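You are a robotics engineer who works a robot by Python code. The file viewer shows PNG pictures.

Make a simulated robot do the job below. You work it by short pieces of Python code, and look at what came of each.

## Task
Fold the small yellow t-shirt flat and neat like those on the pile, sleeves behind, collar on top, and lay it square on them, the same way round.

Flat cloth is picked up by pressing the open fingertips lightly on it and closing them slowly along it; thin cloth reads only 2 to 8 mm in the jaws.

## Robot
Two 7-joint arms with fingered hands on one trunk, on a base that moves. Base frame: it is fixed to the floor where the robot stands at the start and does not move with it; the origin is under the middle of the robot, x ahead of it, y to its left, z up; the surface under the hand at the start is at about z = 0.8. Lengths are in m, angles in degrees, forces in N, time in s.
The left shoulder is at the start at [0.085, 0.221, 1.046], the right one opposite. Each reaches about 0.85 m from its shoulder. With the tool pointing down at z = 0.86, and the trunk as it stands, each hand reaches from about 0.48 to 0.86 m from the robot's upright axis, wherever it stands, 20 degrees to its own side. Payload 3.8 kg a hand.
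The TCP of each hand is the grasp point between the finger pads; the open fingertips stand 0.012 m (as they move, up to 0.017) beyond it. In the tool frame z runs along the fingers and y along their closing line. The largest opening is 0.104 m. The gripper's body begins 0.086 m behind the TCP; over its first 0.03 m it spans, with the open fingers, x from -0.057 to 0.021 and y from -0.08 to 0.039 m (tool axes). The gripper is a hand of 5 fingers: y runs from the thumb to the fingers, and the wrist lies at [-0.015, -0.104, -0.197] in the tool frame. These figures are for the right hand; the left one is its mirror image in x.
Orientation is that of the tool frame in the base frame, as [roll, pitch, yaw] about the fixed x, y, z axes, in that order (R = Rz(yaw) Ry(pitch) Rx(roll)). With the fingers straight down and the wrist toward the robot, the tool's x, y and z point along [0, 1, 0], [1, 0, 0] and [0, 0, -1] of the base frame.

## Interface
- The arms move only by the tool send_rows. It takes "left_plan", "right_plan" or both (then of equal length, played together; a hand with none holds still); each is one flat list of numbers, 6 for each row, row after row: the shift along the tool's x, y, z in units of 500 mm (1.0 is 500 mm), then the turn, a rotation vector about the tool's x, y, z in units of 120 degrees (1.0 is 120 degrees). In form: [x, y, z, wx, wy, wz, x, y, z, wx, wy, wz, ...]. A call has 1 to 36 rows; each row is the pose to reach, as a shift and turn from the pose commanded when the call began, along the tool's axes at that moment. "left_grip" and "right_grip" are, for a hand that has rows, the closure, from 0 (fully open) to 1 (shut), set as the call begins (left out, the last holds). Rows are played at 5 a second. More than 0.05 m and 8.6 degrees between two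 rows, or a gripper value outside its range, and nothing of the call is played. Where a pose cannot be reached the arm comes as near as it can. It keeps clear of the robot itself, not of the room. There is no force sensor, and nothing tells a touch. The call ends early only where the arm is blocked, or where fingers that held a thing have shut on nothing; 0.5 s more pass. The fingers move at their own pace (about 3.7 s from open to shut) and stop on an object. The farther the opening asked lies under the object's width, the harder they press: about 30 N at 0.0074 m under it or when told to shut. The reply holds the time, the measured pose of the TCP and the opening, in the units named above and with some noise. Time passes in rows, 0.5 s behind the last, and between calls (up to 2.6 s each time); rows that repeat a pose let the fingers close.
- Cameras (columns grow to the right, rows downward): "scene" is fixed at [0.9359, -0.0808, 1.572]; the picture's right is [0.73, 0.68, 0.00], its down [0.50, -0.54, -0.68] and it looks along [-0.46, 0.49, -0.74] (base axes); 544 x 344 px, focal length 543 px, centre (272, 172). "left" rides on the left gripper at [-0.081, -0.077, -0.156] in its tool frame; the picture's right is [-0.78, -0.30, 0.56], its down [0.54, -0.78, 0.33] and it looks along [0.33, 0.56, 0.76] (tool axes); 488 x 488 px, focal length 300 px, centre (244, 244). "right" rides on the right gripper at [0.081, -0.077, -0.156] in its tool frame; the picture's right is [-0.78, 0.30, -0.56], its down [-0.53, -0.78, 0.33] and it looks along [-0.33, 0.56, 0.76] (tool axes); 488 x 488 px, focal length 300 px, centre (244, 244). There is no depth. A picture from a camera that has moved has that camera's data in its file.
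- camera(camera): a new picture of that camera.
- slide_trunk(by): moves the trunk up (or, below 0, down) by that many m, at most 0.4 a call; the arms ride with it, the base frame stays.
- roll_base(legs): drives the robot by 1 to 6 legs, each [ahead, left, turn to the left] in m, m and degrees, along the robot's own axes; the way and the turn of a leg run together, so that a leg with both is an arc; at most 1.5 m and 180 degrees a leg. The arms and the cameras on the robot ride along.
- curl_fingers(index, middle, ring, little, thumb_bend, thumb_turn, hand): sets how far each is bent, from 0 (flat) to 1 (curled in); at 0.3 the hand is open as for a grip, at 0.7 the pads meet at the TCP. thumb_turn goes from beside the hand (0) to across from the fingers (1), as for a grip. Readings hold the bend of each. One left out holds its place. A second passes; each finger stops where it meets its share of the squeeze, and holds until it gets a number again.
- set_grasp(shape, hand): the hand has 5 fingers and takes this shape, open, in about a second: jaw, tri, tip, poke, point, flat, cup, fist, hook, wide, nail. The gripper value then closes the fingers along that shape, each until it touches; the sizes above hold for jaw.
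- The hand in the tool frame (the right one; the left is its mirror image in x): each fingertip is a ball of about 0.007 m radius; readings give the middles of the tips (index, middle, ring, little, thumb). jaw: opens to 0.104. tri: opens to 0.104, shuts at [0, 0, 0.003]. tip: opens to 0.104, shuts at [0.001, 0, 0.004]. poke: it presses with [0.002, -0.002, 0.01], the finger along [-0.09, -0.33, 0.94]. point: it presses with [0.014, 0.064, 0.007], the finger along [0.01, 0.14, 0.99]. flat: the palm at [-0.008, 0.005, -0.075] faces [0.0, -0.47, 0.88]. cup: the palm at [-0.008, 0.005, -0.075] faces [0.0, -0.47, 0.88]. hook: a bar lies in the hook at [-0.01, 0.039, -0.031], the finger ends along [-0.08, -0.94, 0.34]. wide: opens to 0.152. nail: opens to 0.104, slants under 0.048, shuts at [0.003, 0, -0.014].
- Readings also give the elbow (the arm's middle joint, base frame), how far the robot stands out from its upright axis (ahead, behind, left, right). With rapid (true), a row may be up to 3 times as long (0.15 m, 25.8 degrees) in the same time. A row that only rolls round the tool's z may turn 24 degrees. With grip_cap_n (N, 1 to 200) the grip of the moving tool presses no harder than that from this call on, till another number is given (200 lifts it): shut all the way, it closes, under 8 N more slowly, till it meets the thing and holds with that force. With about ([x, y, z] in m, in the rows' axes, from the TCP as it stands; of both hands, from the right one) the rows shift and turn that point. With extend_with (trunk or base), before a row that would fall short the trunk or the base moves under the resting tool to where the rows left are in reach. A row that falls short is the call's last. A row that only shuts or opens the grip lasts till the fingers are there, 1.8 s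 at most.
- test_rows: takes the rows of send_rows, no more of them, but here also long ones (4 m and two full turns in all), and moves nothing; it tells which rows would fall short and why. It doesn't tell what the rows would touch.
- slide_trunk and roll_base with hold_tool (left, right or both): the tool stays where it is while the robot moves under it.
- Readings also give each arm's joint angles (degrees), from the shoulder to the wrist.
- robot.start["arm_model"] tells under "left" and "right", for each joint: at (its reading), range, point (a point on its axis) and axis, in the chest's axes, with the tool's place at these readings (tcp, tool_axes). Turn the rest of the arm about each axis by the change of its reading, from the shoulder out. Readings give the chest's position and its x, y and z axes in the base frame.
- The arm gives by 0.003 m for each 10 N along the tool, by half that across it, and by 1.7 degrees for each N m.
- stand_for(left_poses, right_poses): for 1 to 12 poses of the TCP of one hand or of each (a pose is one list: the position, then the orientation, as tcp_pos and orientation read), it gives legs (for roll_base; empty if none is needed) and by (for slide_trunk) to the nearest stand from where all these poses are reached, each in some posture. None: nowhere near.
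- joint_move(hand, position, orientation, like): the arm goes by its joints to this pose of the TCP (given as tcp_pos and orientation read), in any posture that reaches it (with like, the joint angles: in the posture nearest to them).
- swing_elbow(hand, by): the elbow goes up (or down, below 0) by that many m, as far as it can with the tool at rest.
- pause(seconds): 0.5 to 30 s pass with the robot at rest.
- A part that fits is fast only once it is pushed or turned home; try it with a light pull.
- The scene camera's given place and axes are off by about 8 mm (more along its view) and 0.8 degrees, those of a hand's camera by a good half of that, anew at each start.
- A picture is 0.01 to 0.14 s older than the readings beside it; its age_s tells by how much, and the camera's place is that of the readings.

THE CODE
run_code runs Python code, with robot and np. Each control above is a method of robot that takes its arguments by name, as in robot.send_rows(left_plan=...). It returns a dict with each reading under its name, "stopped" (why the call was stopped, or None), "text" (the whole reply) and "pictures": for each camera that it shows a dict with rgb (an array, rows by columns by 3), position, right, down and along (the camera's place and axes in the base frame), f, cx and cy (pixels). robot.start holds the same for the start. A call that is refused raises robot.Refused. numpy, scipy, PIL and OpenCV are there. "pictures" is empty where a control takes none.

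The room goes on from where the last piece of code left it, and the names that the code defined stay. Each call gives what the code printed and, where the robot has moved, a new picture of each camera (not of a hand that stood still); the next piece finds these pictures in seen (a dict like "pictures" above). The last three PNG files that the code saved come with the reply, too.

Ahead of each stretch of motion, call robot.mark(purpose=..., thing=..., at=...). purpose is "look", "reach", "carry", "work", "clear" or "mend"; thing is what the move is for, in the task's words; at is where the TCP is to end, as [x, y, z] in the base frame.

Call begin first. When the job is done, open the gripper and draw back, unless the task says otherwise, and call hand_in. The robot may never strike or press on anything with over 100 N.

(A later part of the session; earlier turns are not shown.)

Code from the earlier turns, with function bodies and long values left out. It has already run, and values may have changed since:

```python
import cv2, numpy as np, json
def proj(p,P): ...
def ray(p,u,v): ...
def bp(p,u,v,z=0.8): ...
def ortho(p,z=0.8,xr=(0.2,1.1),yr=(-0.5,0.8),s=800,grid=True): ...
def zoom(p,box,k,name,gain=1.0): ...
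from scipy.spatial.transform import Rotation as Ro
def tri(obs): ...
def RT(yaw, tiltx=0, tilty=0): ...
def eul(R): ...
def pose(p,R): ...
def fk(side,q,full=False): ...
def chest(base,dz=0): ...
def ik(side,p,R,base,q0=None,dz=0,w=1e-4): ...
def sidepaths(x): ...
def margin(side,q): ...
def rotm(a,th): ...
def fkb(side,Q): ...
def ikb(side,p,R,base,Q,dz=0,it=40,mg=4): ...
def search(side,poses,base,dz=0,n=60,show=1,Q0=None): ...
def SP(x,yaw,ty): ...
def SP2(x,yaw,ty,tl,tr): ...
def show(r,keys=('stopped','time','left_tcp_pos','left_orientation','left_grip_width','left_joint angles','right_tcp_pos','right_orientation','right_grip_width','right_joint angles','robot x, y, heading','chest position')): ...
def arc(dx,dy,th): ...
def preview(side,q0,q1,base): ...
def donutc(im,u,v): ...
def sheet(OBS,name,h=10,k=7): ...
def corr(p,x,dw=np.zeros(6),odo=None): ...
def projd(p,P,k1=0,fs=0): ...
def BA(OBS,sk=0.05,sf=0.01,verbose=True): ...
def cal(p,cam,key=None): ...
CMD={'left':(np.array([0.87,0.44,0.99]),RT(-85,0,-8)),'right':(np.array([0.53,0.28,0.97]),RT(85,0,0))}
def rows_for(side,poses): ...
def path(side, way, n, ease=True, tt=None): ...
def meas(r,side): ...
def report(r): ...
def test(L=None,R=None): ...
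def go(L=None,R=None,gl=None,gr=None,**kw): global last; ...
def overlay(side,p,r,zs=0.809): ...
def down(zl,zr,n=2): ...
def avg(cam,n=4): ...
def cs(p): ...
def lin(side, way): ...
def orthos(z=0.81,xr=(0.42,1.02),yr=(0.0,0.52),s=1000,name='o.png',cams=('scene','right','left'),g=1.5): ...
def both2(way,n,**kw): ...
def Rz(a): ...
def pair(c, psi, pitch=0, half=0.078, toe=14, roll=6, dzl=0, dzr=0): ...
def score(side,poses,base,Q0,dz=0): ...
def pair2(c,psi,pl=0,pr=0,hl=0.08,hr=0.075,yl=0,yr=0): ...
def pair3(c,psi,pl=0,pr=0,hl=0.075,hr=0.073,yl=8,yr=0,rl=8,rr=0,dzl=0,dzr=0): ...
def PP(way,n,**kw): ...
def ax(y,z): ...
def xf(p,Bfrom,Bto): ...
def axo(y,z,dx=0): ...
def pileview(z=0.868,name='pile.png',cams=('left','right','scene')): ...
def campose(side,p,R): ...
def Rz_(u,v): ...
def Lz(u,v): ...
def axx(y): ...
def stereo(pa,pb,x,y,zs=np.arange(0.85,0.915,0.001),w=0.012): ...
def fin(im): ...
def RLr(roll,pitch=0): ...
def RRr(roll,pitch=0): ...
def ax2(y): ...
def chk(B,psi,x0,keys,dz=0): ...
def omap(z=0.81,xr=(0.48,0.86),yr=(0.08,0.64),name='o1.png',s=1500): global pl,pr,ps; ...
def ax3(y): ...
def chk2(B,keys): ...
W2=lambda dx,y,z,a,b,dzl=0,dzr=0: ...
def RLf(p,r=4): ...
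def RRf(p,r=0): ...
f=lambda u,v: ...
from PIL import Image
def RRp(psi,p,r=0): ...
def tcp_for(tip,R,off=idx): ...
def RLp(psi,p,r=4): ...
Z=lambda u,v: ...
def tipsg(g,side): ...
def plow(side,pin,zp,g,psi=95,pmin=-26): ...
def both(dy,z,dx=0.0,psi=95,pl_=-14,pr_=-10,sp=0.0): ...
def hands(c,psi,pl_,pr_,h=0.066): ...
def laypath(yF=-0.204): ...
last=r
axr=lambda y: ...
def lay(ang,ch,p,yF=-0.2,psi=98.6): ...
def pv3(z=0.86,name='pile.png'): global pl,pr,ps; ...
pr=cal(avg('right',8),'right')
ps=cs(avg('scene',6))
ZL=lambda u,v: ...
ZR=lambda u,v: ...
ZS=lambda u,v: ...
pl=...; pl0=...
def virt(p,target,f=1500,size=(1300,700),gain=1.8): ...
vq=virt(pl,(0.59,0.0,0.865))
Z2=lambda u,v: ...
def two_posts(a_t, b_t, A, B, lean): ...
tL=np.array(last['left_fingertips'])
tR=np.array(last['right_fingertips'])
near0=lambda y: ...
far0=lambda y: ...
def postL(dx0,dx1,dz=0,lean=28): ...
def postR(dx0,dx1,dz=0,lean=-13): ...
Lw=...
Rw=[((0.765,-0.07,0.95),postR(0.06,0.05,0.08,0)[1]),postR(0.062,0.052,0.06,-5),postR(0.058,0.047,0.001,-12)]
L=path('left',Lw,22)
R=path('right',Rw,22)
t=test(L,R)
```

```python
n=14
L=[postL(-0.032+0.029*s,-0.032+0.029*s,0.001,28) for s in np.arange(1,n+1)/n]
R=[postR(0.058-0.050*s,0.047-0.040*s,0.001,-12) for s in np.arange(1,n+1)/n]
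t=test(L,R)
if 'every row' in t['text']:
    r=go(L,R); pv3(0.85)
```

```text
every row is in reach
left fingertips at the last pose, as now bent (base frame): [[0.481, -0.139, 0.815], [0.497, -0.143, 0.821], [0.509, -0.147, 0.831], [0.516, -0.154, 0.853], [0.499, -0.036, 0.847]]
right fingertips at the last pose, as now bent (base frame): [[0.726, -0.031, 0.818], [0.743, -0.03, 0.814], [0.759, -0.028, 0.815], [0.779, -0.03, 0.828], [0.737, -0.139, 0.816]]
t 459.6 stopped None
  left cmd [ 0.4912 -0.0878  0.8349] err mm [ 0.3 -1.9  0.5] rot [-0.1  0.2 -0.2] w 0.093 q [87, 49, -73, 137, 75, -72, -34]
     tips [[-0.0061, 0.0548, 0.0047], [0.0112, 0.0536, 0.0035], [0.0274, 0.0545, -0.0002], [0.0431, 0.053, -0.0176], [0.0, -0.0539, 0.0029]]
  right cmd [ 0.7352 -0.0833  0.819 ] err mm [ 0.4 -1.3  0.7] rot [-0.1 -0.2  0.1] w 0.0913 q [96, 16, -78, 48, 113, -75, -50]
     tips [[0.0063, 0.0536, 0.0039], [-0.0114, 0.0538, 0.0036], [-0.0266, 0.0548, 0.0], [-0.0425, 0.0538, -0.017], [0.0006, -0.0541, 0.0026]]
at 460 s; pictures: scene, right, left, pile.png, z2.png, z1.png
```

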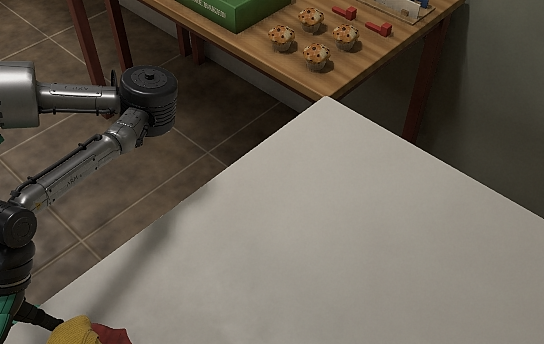

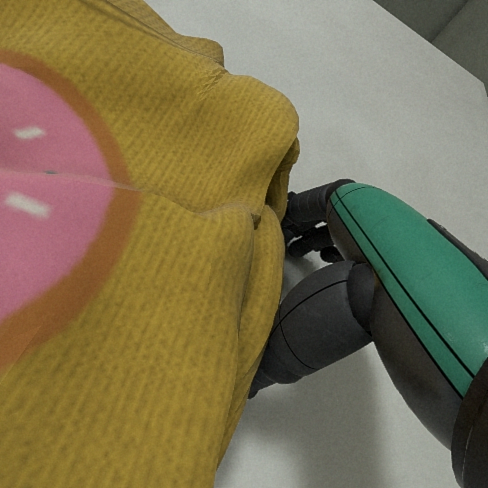

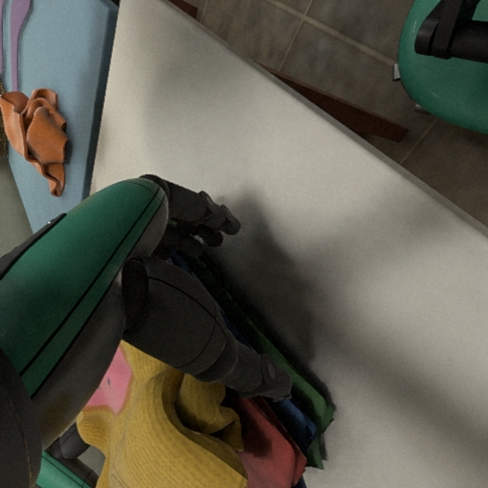

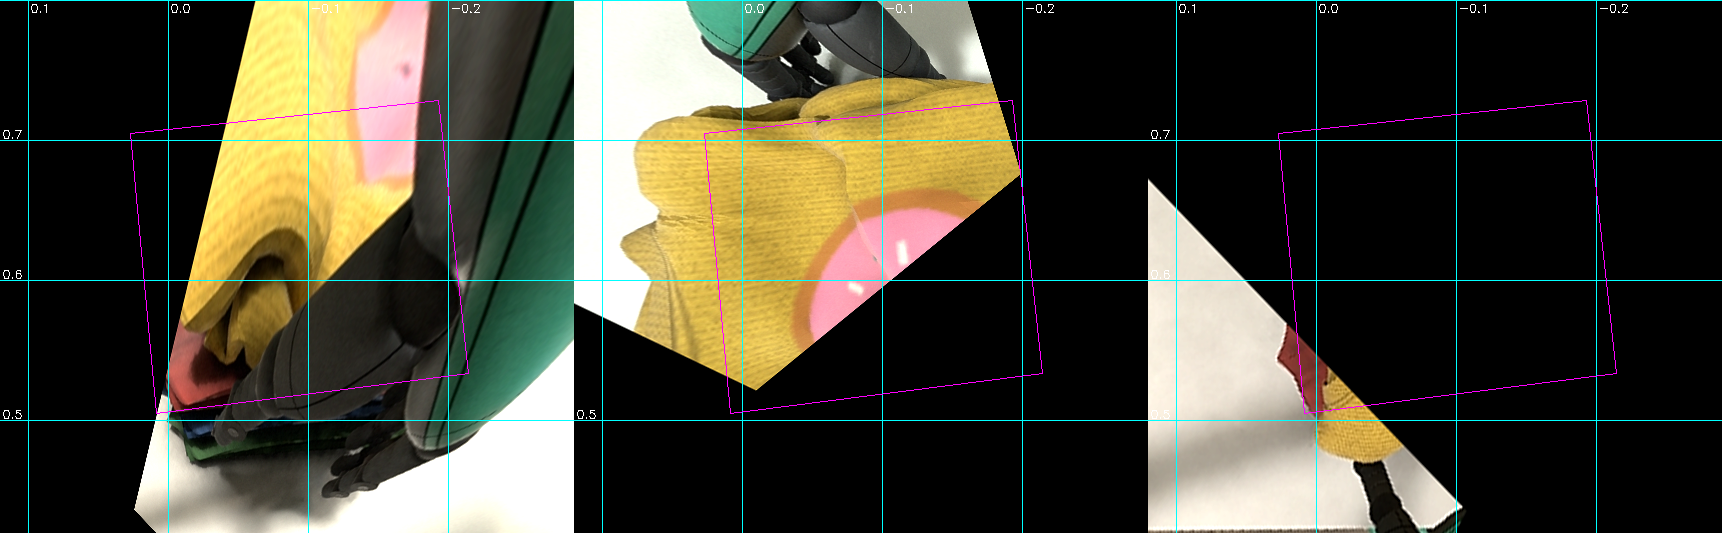

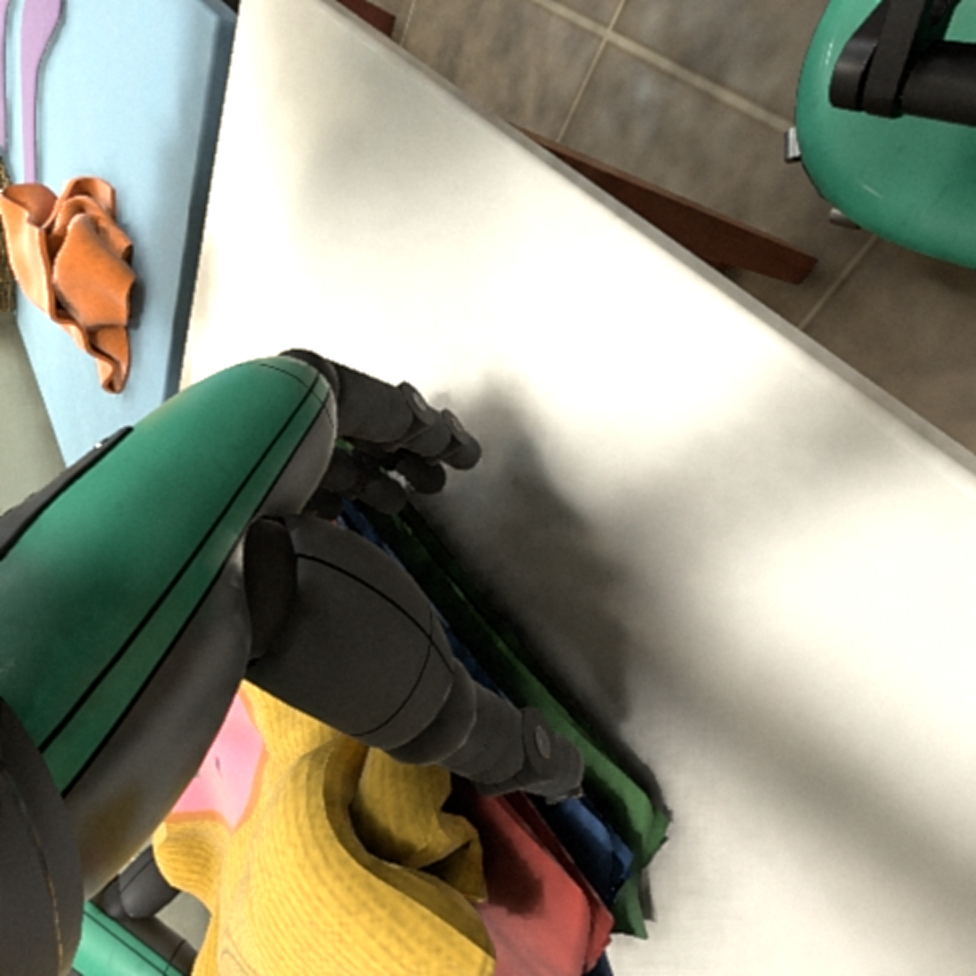

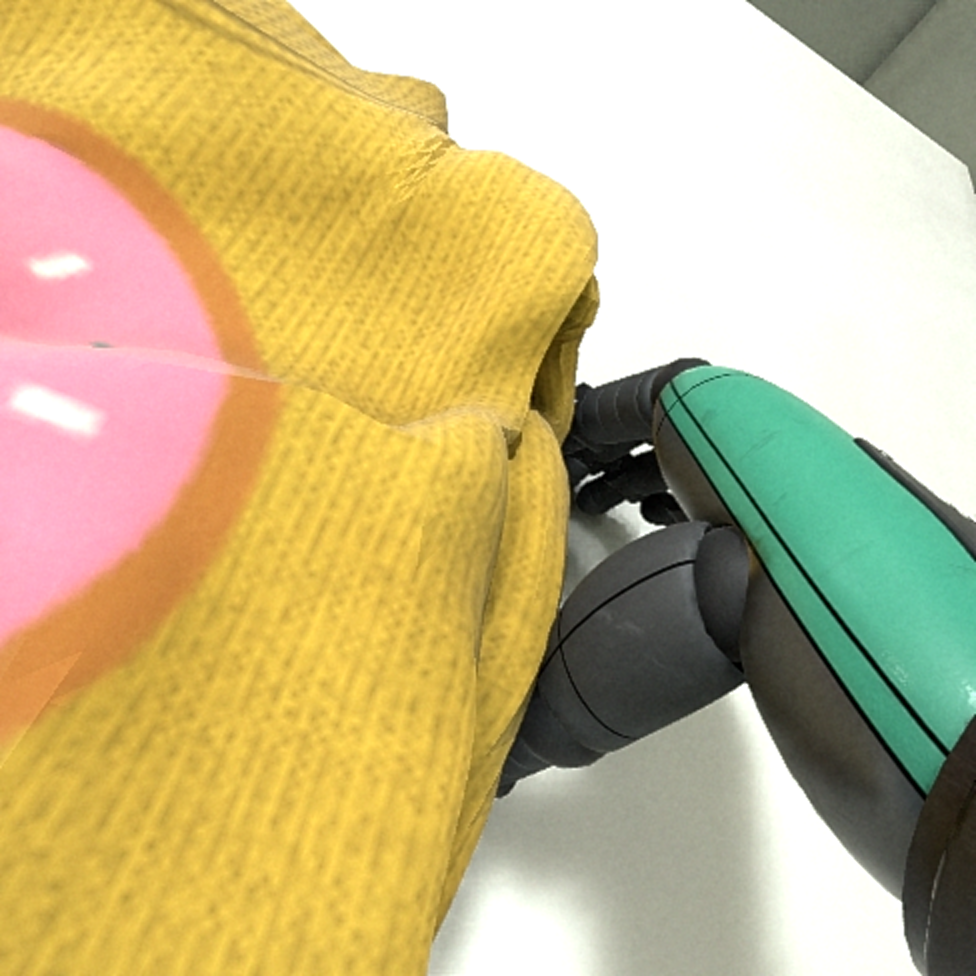

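```python
pl=cal(avg('left',8),'left')
zoom(pl,(150,220,360,488),4,'z2.png',2.6)
ims=[]
for z in (0.817,0.838,0.858):
    im=np.clip(ortho(pl,z,(0.45,0.6),(-0.22,0.06),3000)*2.6,0,255).astype(np.uint8)
    q=np.array([(0.705,0.027),(0.728,-0.193),(0.533,-0.215),(0.505,0.008)]); cv2.polylines(im,[np.c_[(0.06-q[:,1])*3000,(0.6-q[:,0])*3000].astype(np.int32)],True,(255,0,255),1); ims.append(im)
Image.fromarray(np.vstack(ims)).save('pile.png')
zoom(ps,(20,280,160,344),6,'z3.png',1.8)
print(bp(ps,124,328,0.854))
```

```text
[0.54446472 0.02691608 0.854     ]
at 460 s; pictures: z2.png, pile.png, z3.png
```

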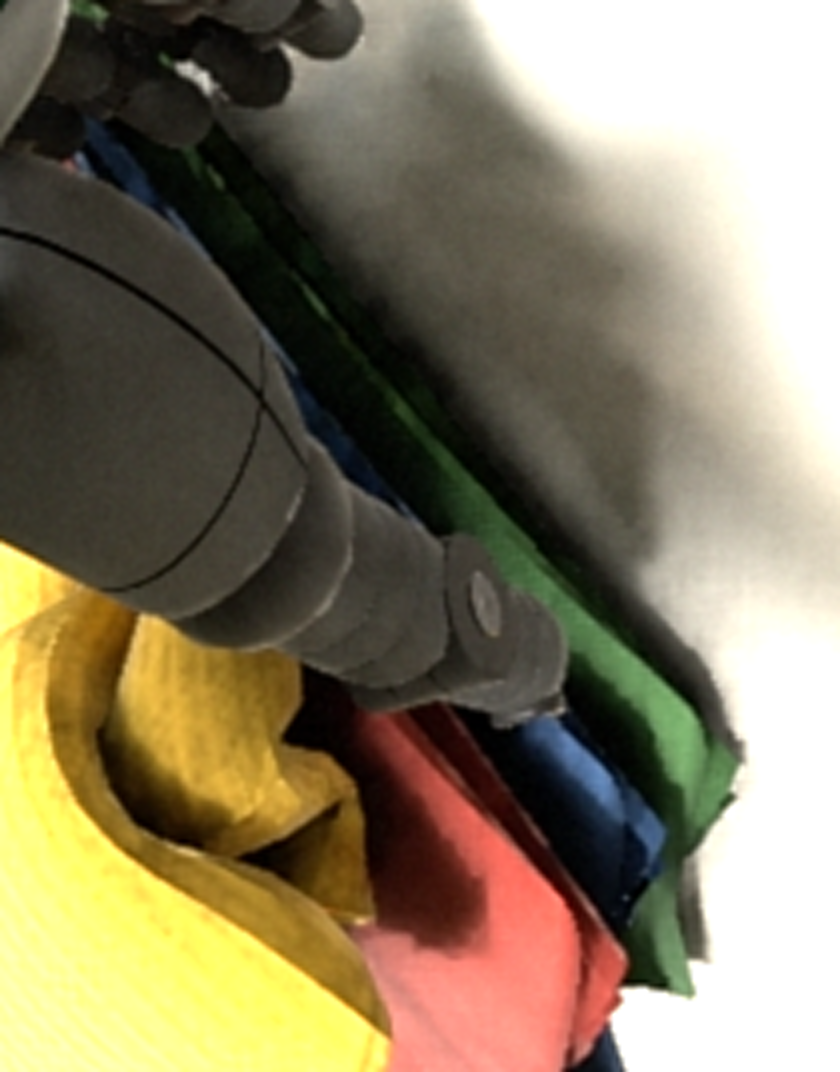

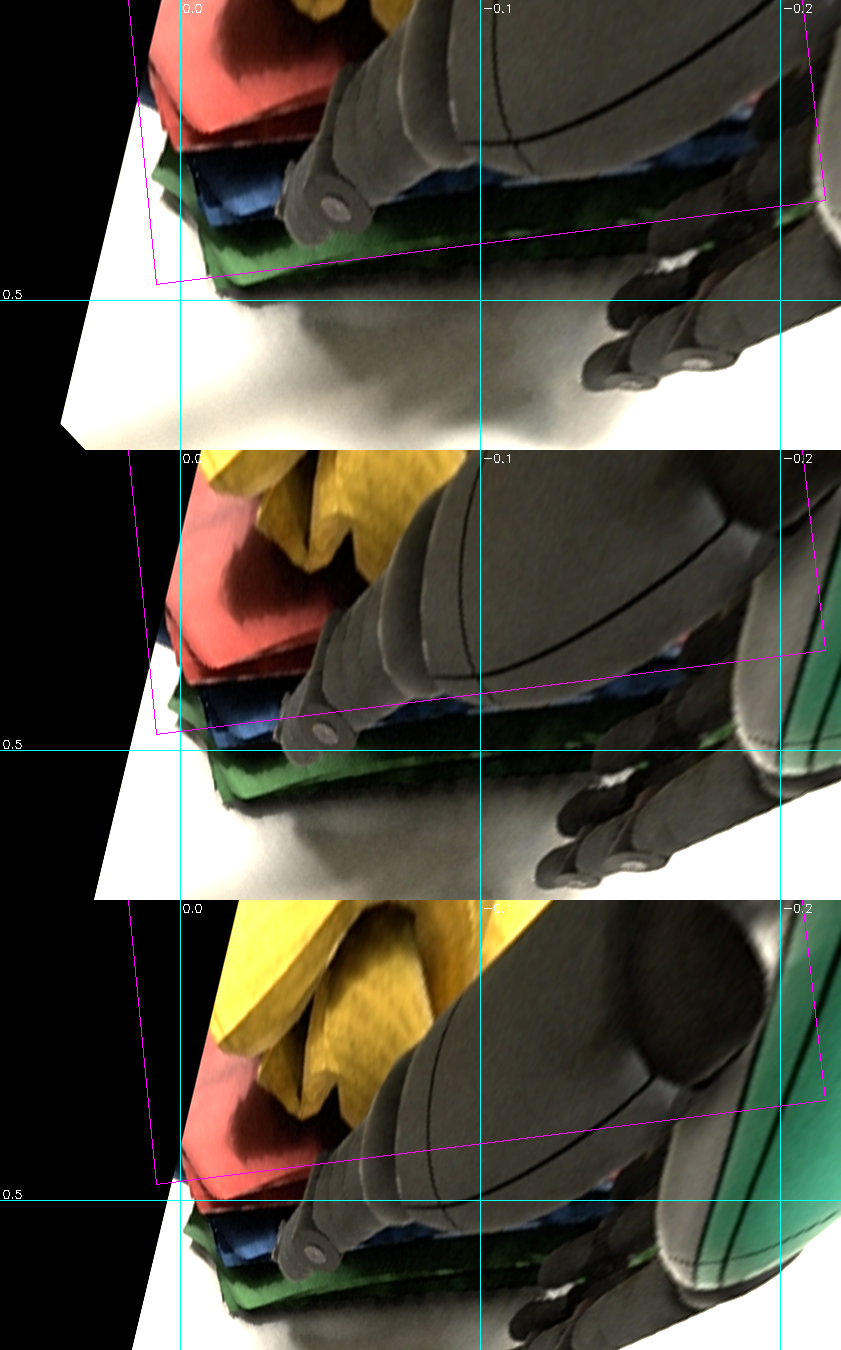

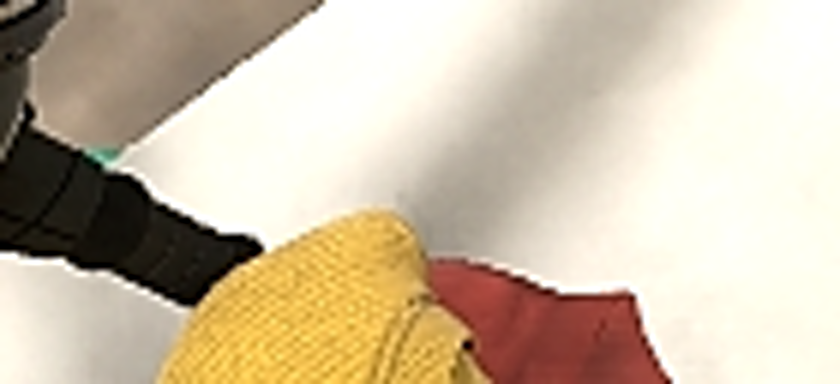

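```python
def sideproj(p,x,yr=(-0.16,0.05),zr=(0.83,0.94),s=5000,gain=2.0):
    ys=np.arange(yr[1],yr[0],-1/s); zs=np.arange(zr[1],zr[0],-1/s); Y,Zz=np.meshgrid(ys,zs)
    P=np.stack([np.full_like(Y,x),Y,Zz],-1)-np.array(p['position'])
    a=P@np.array(p['along']); u=p['cx']+p['f']*(P@np.array(p['right']))/a; v=p['cy']+p['f']*(P@np.array(p['down']))/a
    im=np.clip(cv2.remap(p['rgb'].astype(np.float32),u.astype(np.float32),v.astype(np.float32),cv2.INTER_CUBIC)*gain,0,255).astype(np.uint8)
    for y in np.arange(-0.24,0.061,0.02):
        c=int((yr[1]-y)*s)
        if 0<=c<im.shape[1]: cv2.line(im,(c,0),(c,im.shape[0]),(0,255,255),1); cv2.putText(im,f'{y:.2f}',(c+2,12),0,0.4,(255,255,255),1)
    for z in np.arange(0.80,0.95,0.02):
        c=int((zr[1]-z)*s)
        if 0<=c<im.shape[0]: cv2.line(im,(0,c),(im.shape[1],c),(0,255,255),1); cv2.putText(im,f'{z:.2f}',(2,c-2),0,0.4,(255,255,255),1)
    return im
Image.fromarray(sideproj(pl,0.507)).save('s1.png'); print(pl['position'],pr['position'])
Image.fromarray(np.clip(ortho(pr,0.9,(0.55,0.78),(-0.2,0.05),3500)*1.7,0,255).astype(np.uint8)).save('s2.png')
```

```text
[ 0.36064221 -0.02743102  0.96066953] [ 0.69066184 -0.17014925  0.98582497]
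at 460 s; pictures: s1.png, s2.png
```

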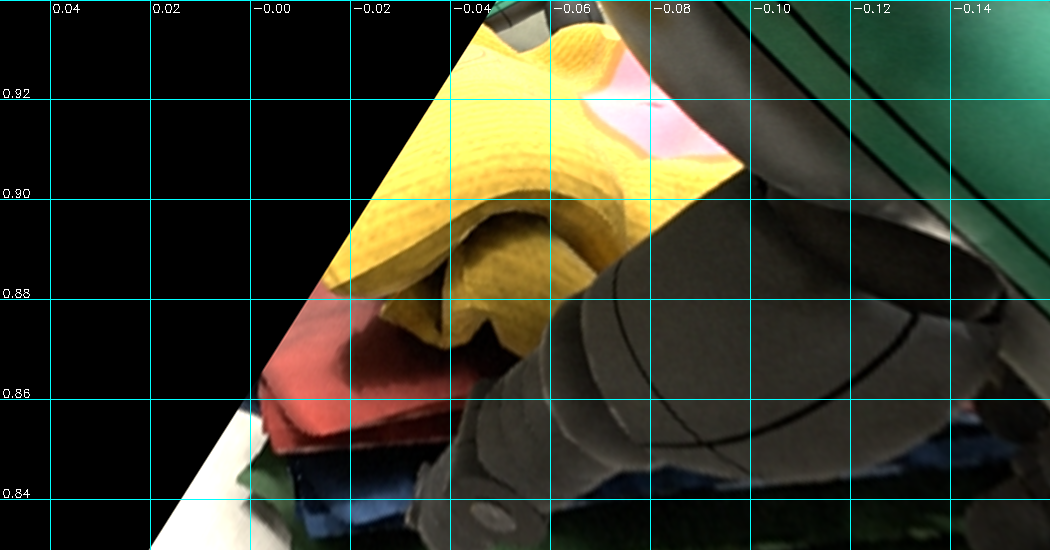

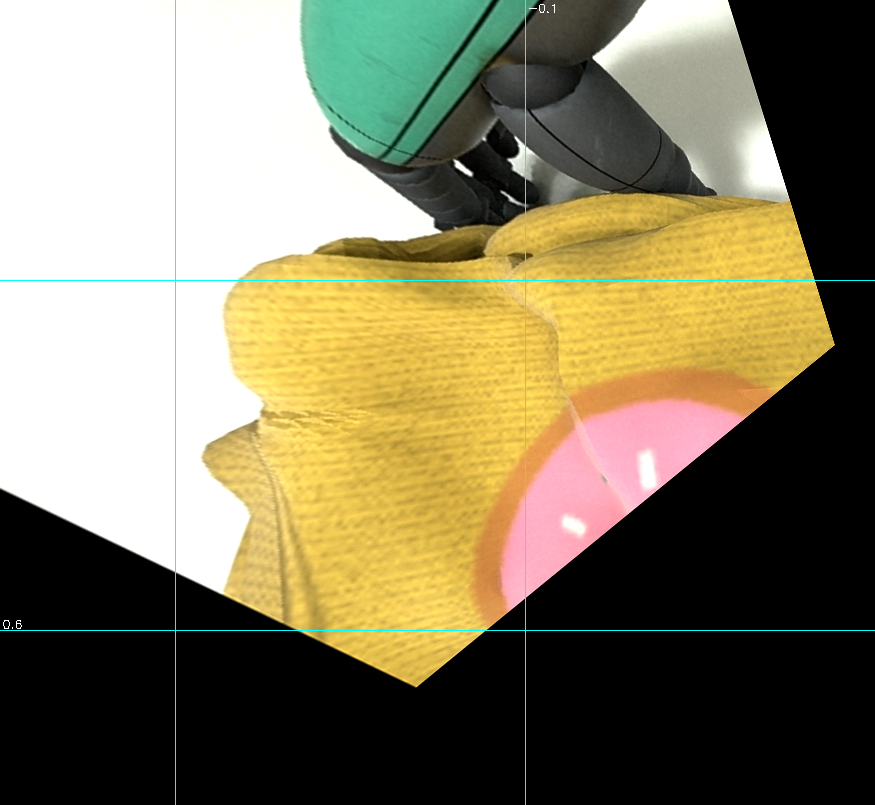

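```python
tL=np.array(last['left_fingertips']); tR=np.array(last['right_fingertips'])
ax0=lambda y:0.603+(0.02-y)*0.114
def fL(y,z,dx=-0.068,p=10,psi=96.5):
    Rm=RLp(psi,p,-3); return np.array([ax0(y)+dx,y,z])-Rm@tL[1],Rm
def fR(y,z,dx=0.068,p=-16,psi=96.5):
    Rm=RRp(psi,p,0); return np.array([ax0(y)+dx,y,z])-Rm@tR[1],Rm
Lw=[postL(-0.028,-0.028,0.003,28),postL(-0.04,-0.04,0.05,24),(np.array([0.475,-0.03,0.945]),RLp(90,8,8)),fL(-0.058,0.935),fL(-0.055,0.918)]
Rw=[postR(0.03,0.03,0.003,-12),postR(0.04,0.04,0.055,-4),(np.array([0.735,-0.095,0.95]),RRp(96,-8,0)),fR(-0.045,0.935),fR(-0.042,0.918)]
tt=[0,0.14,0.38,0.64,0.88,1]
L=path('left',Lw,20,tt=list(tt)); R=path('right',Rw,20,tt=list(tt))
L+=[fL(-0.055+0.027*s,0.918-0.033*s**0.8) for s in np.arange(1,10)/9]; R+=[fR(-0.042+0.027*s,0.918-0.033*s**0.8) for s in np.arange(1,10)/9]
t=test(L,R)
if 'every row' in t['text']:
    robot.mark(purpose='work',thing='small yellow t-shirt (smooth the collar end flat)',at=[float(v) for v in L[-1][0]])
    r=go(L,R); pv3(0.885)
```

```text
every row is in reach
left fingertips at the last pose, as now bent (base frame): [[0.524, -0.032, 0.886], [0.54, -0.03, 0.885], [0.557, -0.029, 0.888], [0.574, -0.029, 0.904], [0.518, 0.074, 0.905]]
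right fingertips at the last pose, as now bent (base frame): [[0.658, -0.018, 0.885], [0.675, -0.016, 0.885], [0.69, -0.012, 0.889], [0.706, -0.008, 0.906], [0.675, -0.12, 0.916]]
t 466.1 stopped None
  left cmd [0.5236 0.0225 0.8983] err mm [ 0.6 -2.2  1.6] rot [-0.2 -0.1 -0. ] w 0.0927 q [91, 54, -62, 112, 107, -88, -36]
     tips [[-0.0061, 0.0548, 0.0047], [0.0112, 0.0536, 0.0035], [0.0274, 0.0545, -0.0002], [0.0431, 0.053, -0.0176], [0.0, -0.0539, 0.0029]]
  right cmd [ 0.6694 -0.0667  0.9033] err mm [-0.8 -1.2  1.2] rot [ 0.1  0.1 -0.1] w 0.091 q [110, 18, -84, 73, 102, -80, -29]
     tips [[0.0063, 0.0536, 0.0039], [-0.0114, 0.0538, 0.0036], [-0.0266, 0.0548, 0.0], [-0.0425, 0.0538, -0.017], [0.0006, -0.0541, 0.0026]]
at 466 s; pictures: scene, right, left, pile.png, z2.png, z1.png
```

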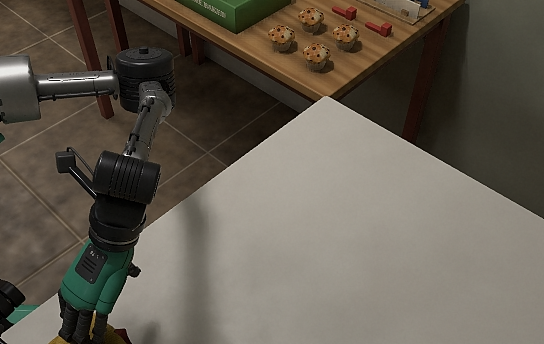

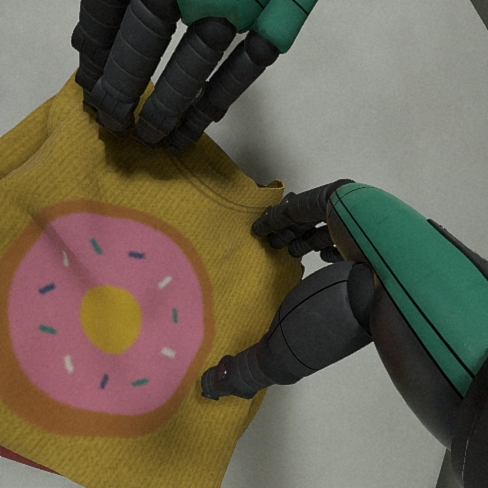

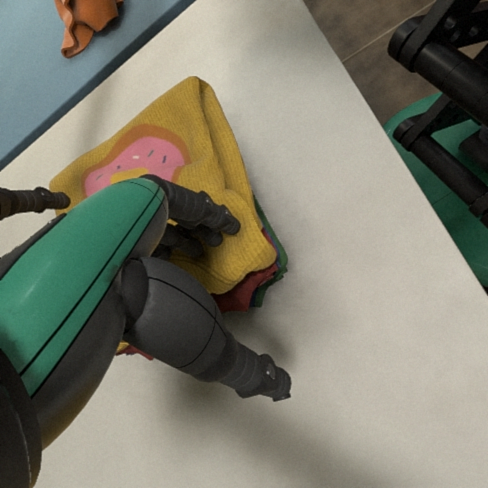

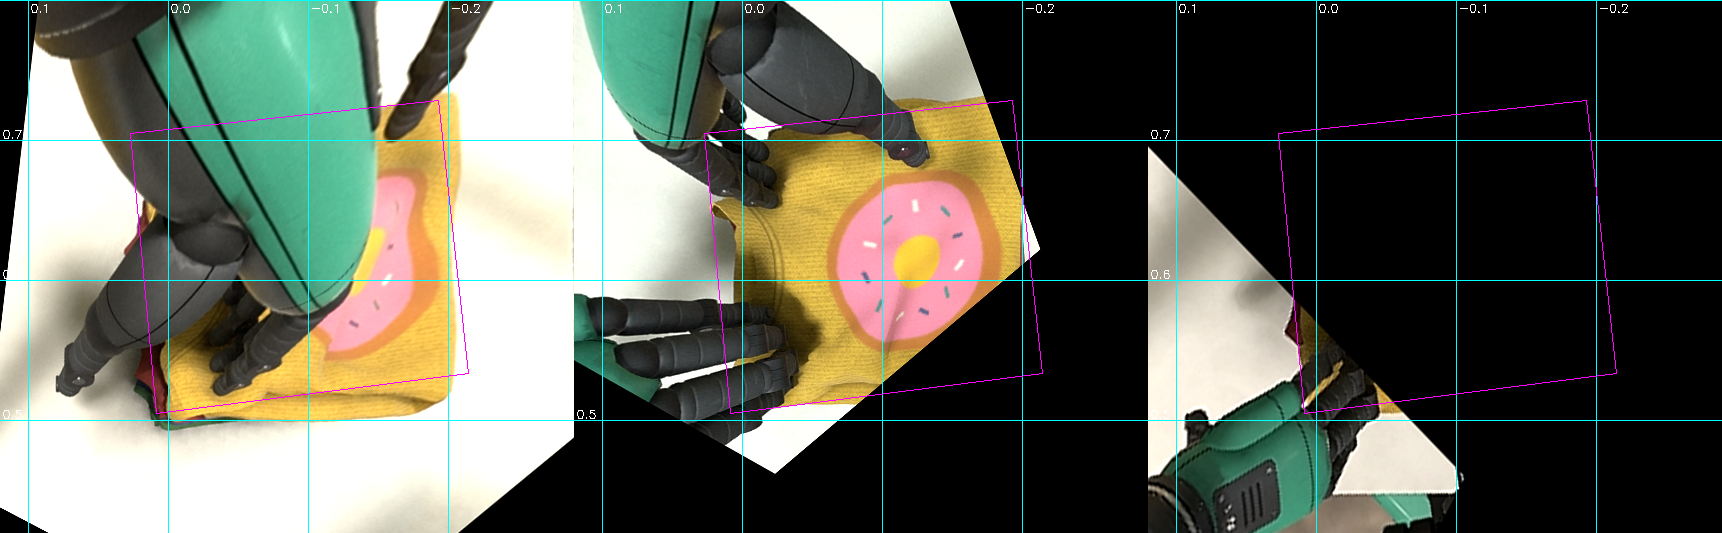

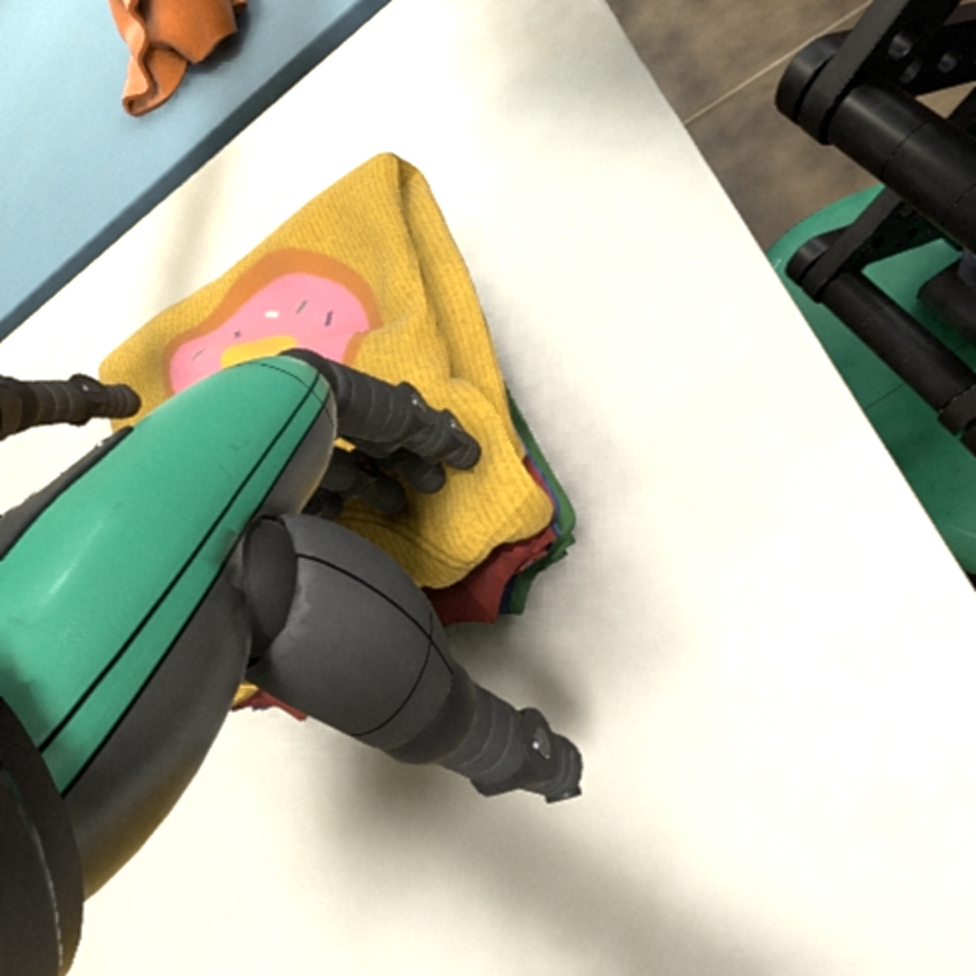

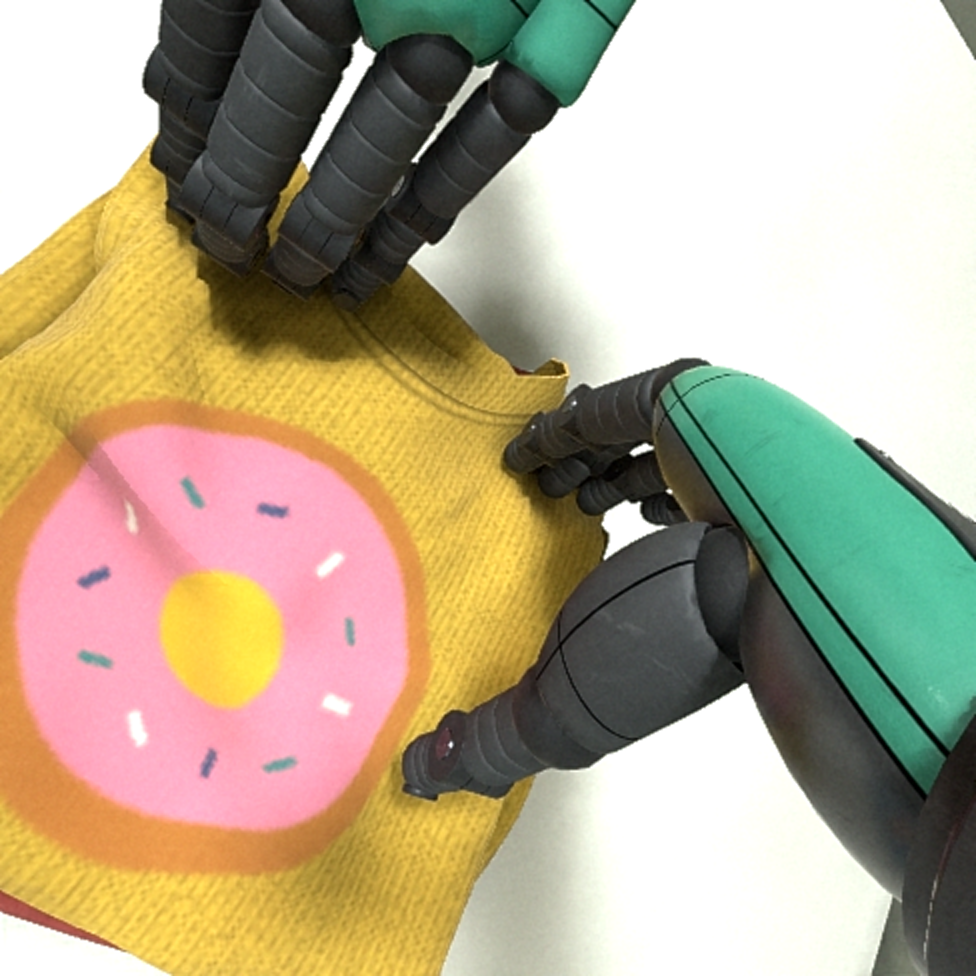

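```python
pL,RL_=CMD['left']; pR,RR_=CMD['right']
L=path('left',[(pL+[0,0.004,0.035],RL_),((0.555,0.10,0.945),RLp(102,-14,0)),((0.585,0.135,0.905),RLp(108,-34,0))],15,tt=[0,0.28,0.68,1])
R=path('right',[(pR+[0,0.002,0.035],RR_),((0.70,-0.095,0.99),RRp(97,-10)),((0.715,-0.115,1.04),RRp(97,-5))],15,tt=[0,0.28,0.68,1])
t=test(L,R)
if 'every row' in t['text']:
    robot.mark(purpose='clear',thing='small yellow t-shirt',at=[0.585,0.135,0.905])
    r=go(L,R); pv3(0.885)
    pl=cal(avg('left',8),'left')
    vq=virt(pl,(0.60,0.0,0.865)); Image.fromarray(vq['rgb']).save('v1.png')
```

```text
every row is in reach
left fingertips at the last pose, as now bent (base frame): [[0.594, 0.087, 0.932], [0.61, 0.092, 0.932], [0.625, 0.099, 0.935], [0.637, 0.114, 0.949], [0.572, 0.174, 0.873]]
right fingertips at the last pose, as now bent (base frame): [[0.702, -0.064, 1.032], [0.719, -0.062, 1.032], [0.735, -0.059, 1.036], [0.751, -0.057, 1.053], [0.721, -0.17, 1.042]]
t 469.6 stopped None
  left cmd [0.585 0.135 0.905] err mm [ 1.  -1.2 -0.3] rot [ 0.3 -0.1  0. ] w 0.0927 q [67, 68, -47, 88, 144, -73, -76]
     tips [[-0.0061, 0.0548, 0.0047], [0.0112, 0.0536, 0.0035], [0.0274, 0.0545, -0.0002], [0.0431, 0.053, -0.0176], [0.0, -0.0539, 0.0029]]
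  right cmd [ 0.715 -0.115  1.04 ] err mm [-0.4 -1.   0.8] rot [-0. -0.  0.] w 0.091 q [118, 21, -74, 58, 112, -90, -41]
     tips [[0.0049, 0.0541, 0.0043], [-0.0112, 0.0543, 0.0031], [-0.0266, 0.0548, 0.0], [-0.0425, 0.0538, -0.017], [0.0006, -0.0541, 0.0026]]
at 470 s; pictures: scene, right, left, z2.png, z1.png, v1.png
```

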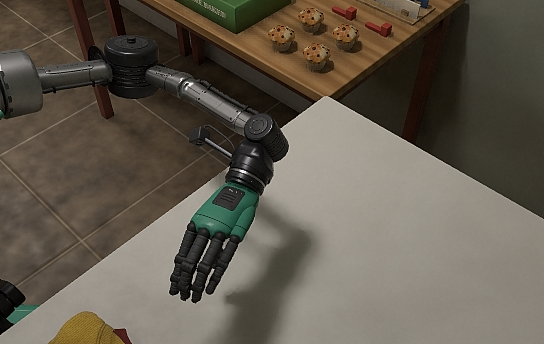

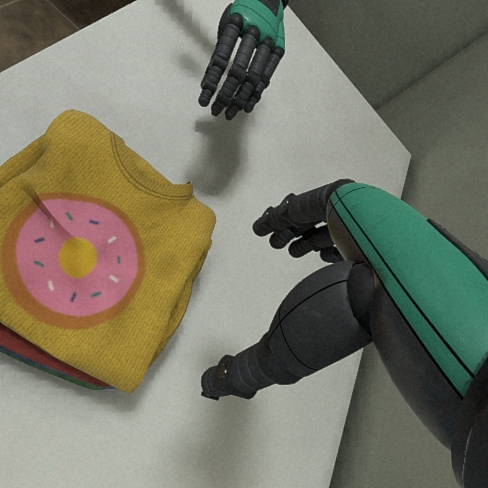

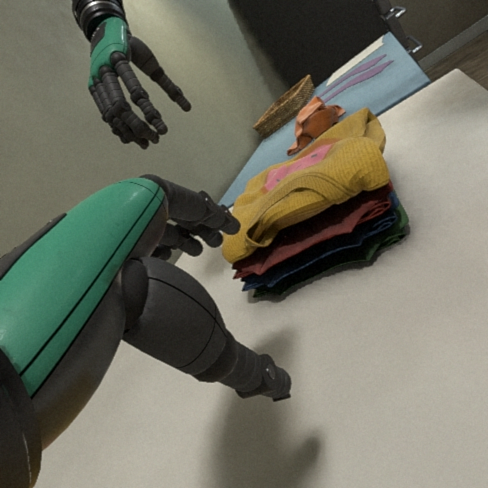

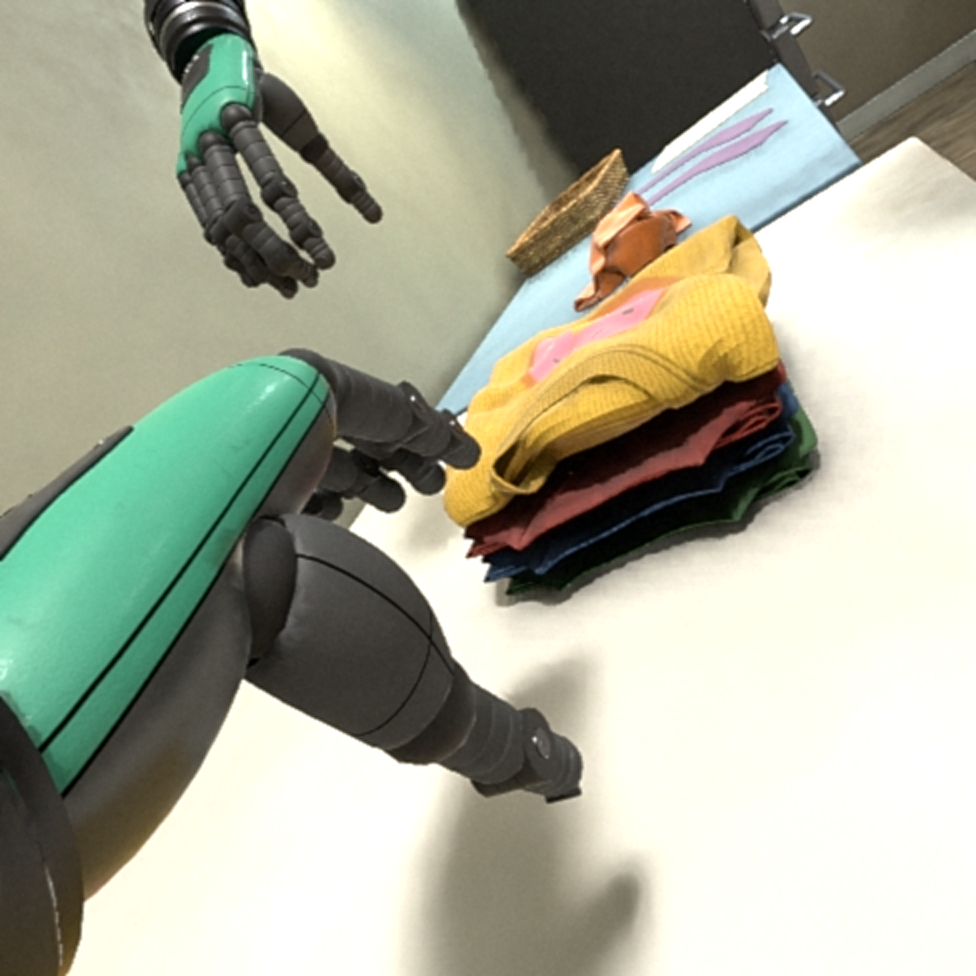

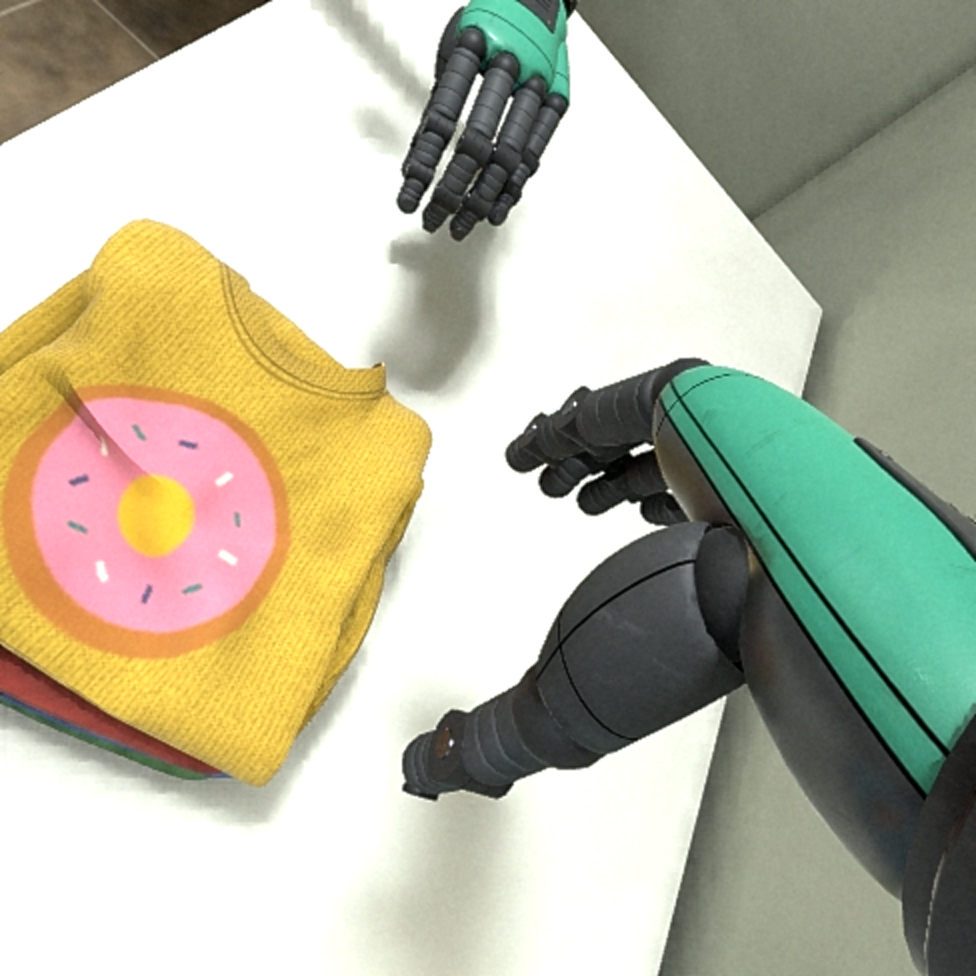

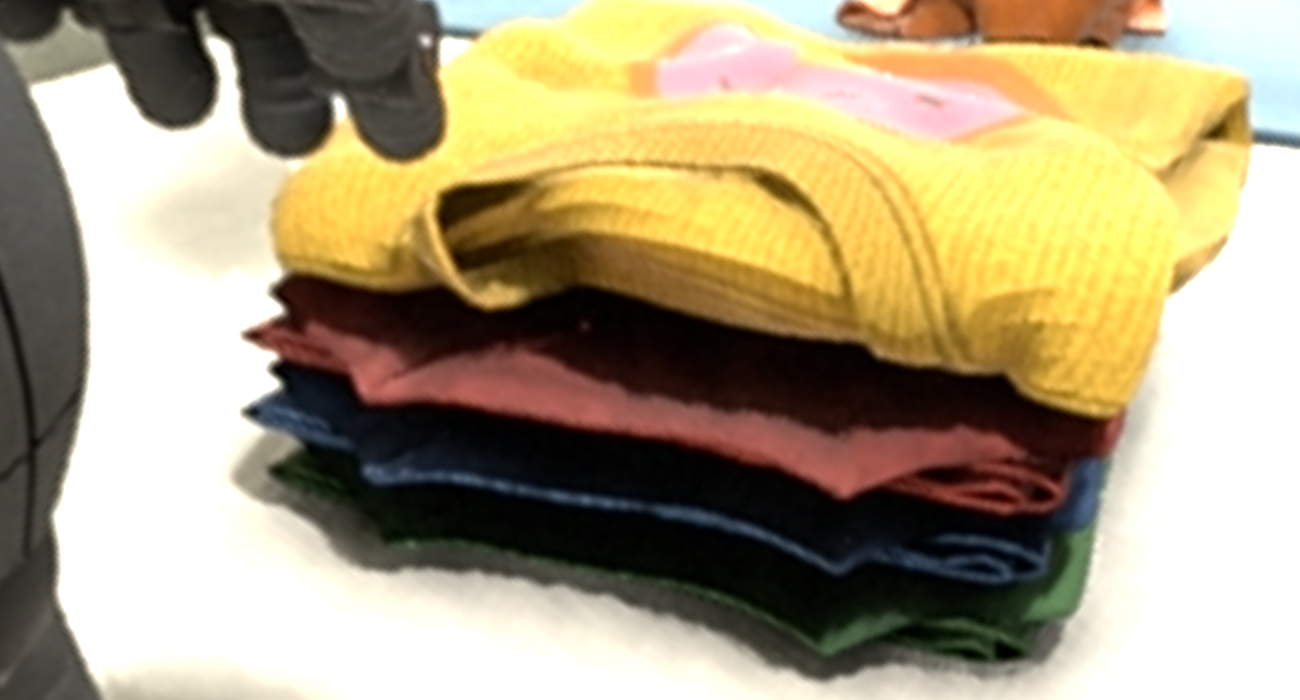

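```python
pr=cal(avg('right',8),'right')
im=np.clip(ortho(pr,0.89,(0.46,0.78),(-0.25,0.08),2800)*1.7,0,255).astype(np.uint8)
q=np.array([(0.705,0.027),(0.728,-0.193),(0.533,-0.215),(0.505,0.008)]); cv2.polylines(im,[np.c_[(0.08-q[:,1])*2800,(0.78-q[:,0])*2800].astype(np.int32)],True,(255,0,255),1)
Image.fromarray(im).save('pile.png')
print('far collar tip top',tri([(vq,437,192),(pr,193,193)]))
print('far collar tip low',tri([(vq,485,308),(pr,190,182)]))
print('near neck edge meets back',tri([(vq,845,270),(pr,124,143)]))
print('near stitch',tri([(vq,925,270),(pr,111,131)]))
print('stitch mid',tri([(vq,680,125),(pr,148,191)]))
print('fold near',tri([(vq,1245,72),(pl,368,108)]) if 0 else [bp(vq,1245,72,z).round(3) for z in (0.88,0.885,0.89)])
for nm,(u,v) in dict(redtipN=(845,497),redtipF=(367,402),bandhi=(590,285),bandmid=(720,315),bandlo=(860,345),nsh=(1110,415),fsh=(290,275)).items():
    print(nm,[np.round(bp(vq,u,v,z),3) for z in (0.854,0.865,0.872,0.88,0.888)])
print(pl['position'],pr['position'])
```

```text
far collar tip top (array([0.6536, 0.0057, 0.8944]), [array([-19.6,  -6.7]), array([-3.8, -0.4])])
far collar tip low (array([0.6379, 0.022 , 0.8783]), [array([-48.8, -15.2]), array([-8.5, -1.4])])
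near neck edge meets back (array([ 0.5621, -0.    ,  0.8898]), [array([-21.5,  -0.9]), array([-3.8, -1.8])])
near stitch (array([ 5.458e-01, -4.000e-04,  8.924e-01]), [array([-18.8,   0.3]), array([-3.2, -1.8])])
stitch mid (array([ 0.6161, -0.0349,  0.9037]), [array([-17.9,  -3.1]), array([-3.9, -1.1])])
fold near [array([ 0.523, -0.258,  0.88 ]), array([ 0.521, -0.234,  0.885]), array([ 0.518, -0.211,  0.89 ])]
redtipN [array([0.547, 0.02 , 0.854]), array([0.541, 0.039, 0.865]), array([0.536, 0.051, 0.872]), array([0.531, 0.065, 0.88 ]), array([0.526, 0.078, 0.888])]
redtipF [array([0.651, 0.031, 0.854]), array([0.636, 0.049, 0.865]), array([0.626, 0.06 , 0.872]), array([0.615, 0.073, 0.88 ]), array([0.604, 0.086, 0.888])]
bandhi [array([ 0.645, -0.051,  0.854]), array([ 0.63 , -0.027,  0.865]), array([ 0.621, -0.011,  0.872]), array([0.61 , 0.007, 0.88 ]), array([0.599, 0.025, 0.888])]
bandmid [array([ 0.608, -0.049,  0.854]), array([ 0.596, -0.024,  0.865]), array([ 0.588, -0.009,  0.872]), array([0.58 , 0.009, 0.88 ]), array([0.571, 0.026, 0.888])]
bandlo [array([ 0.571, -0.048,  0.854]), array([ 0.562, -0.024,  0.865]), array([ 0.557, -0.008,  0.872]), array([0.55 , 0.009, 0.88 ]), array([0.544, 0.027, 0.888])]
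nsh [array([ 0.512, -0.038,  0.854]), array([ 0.508, -0.015,  0.865]), array([0.506, 0.   , 0.872]), array([0.503, 0.017, 0.88 ]), array([0.5  , 0.034, 0.888])]
fsh [array([ 0.717, -0.02 ,  0.854]), array([0.696, 0.002, 0.865]), array([0.683, 0.016, 0.872]), array([0.668, 0.032, 0.88 ]), array([0.653, 0.048, 0.888])]
[0.46174248 0.25243607 0.99025112] [ 0.64150647 -0.19255602  1.20069351]
at 470 s; pictures: pile.png
```

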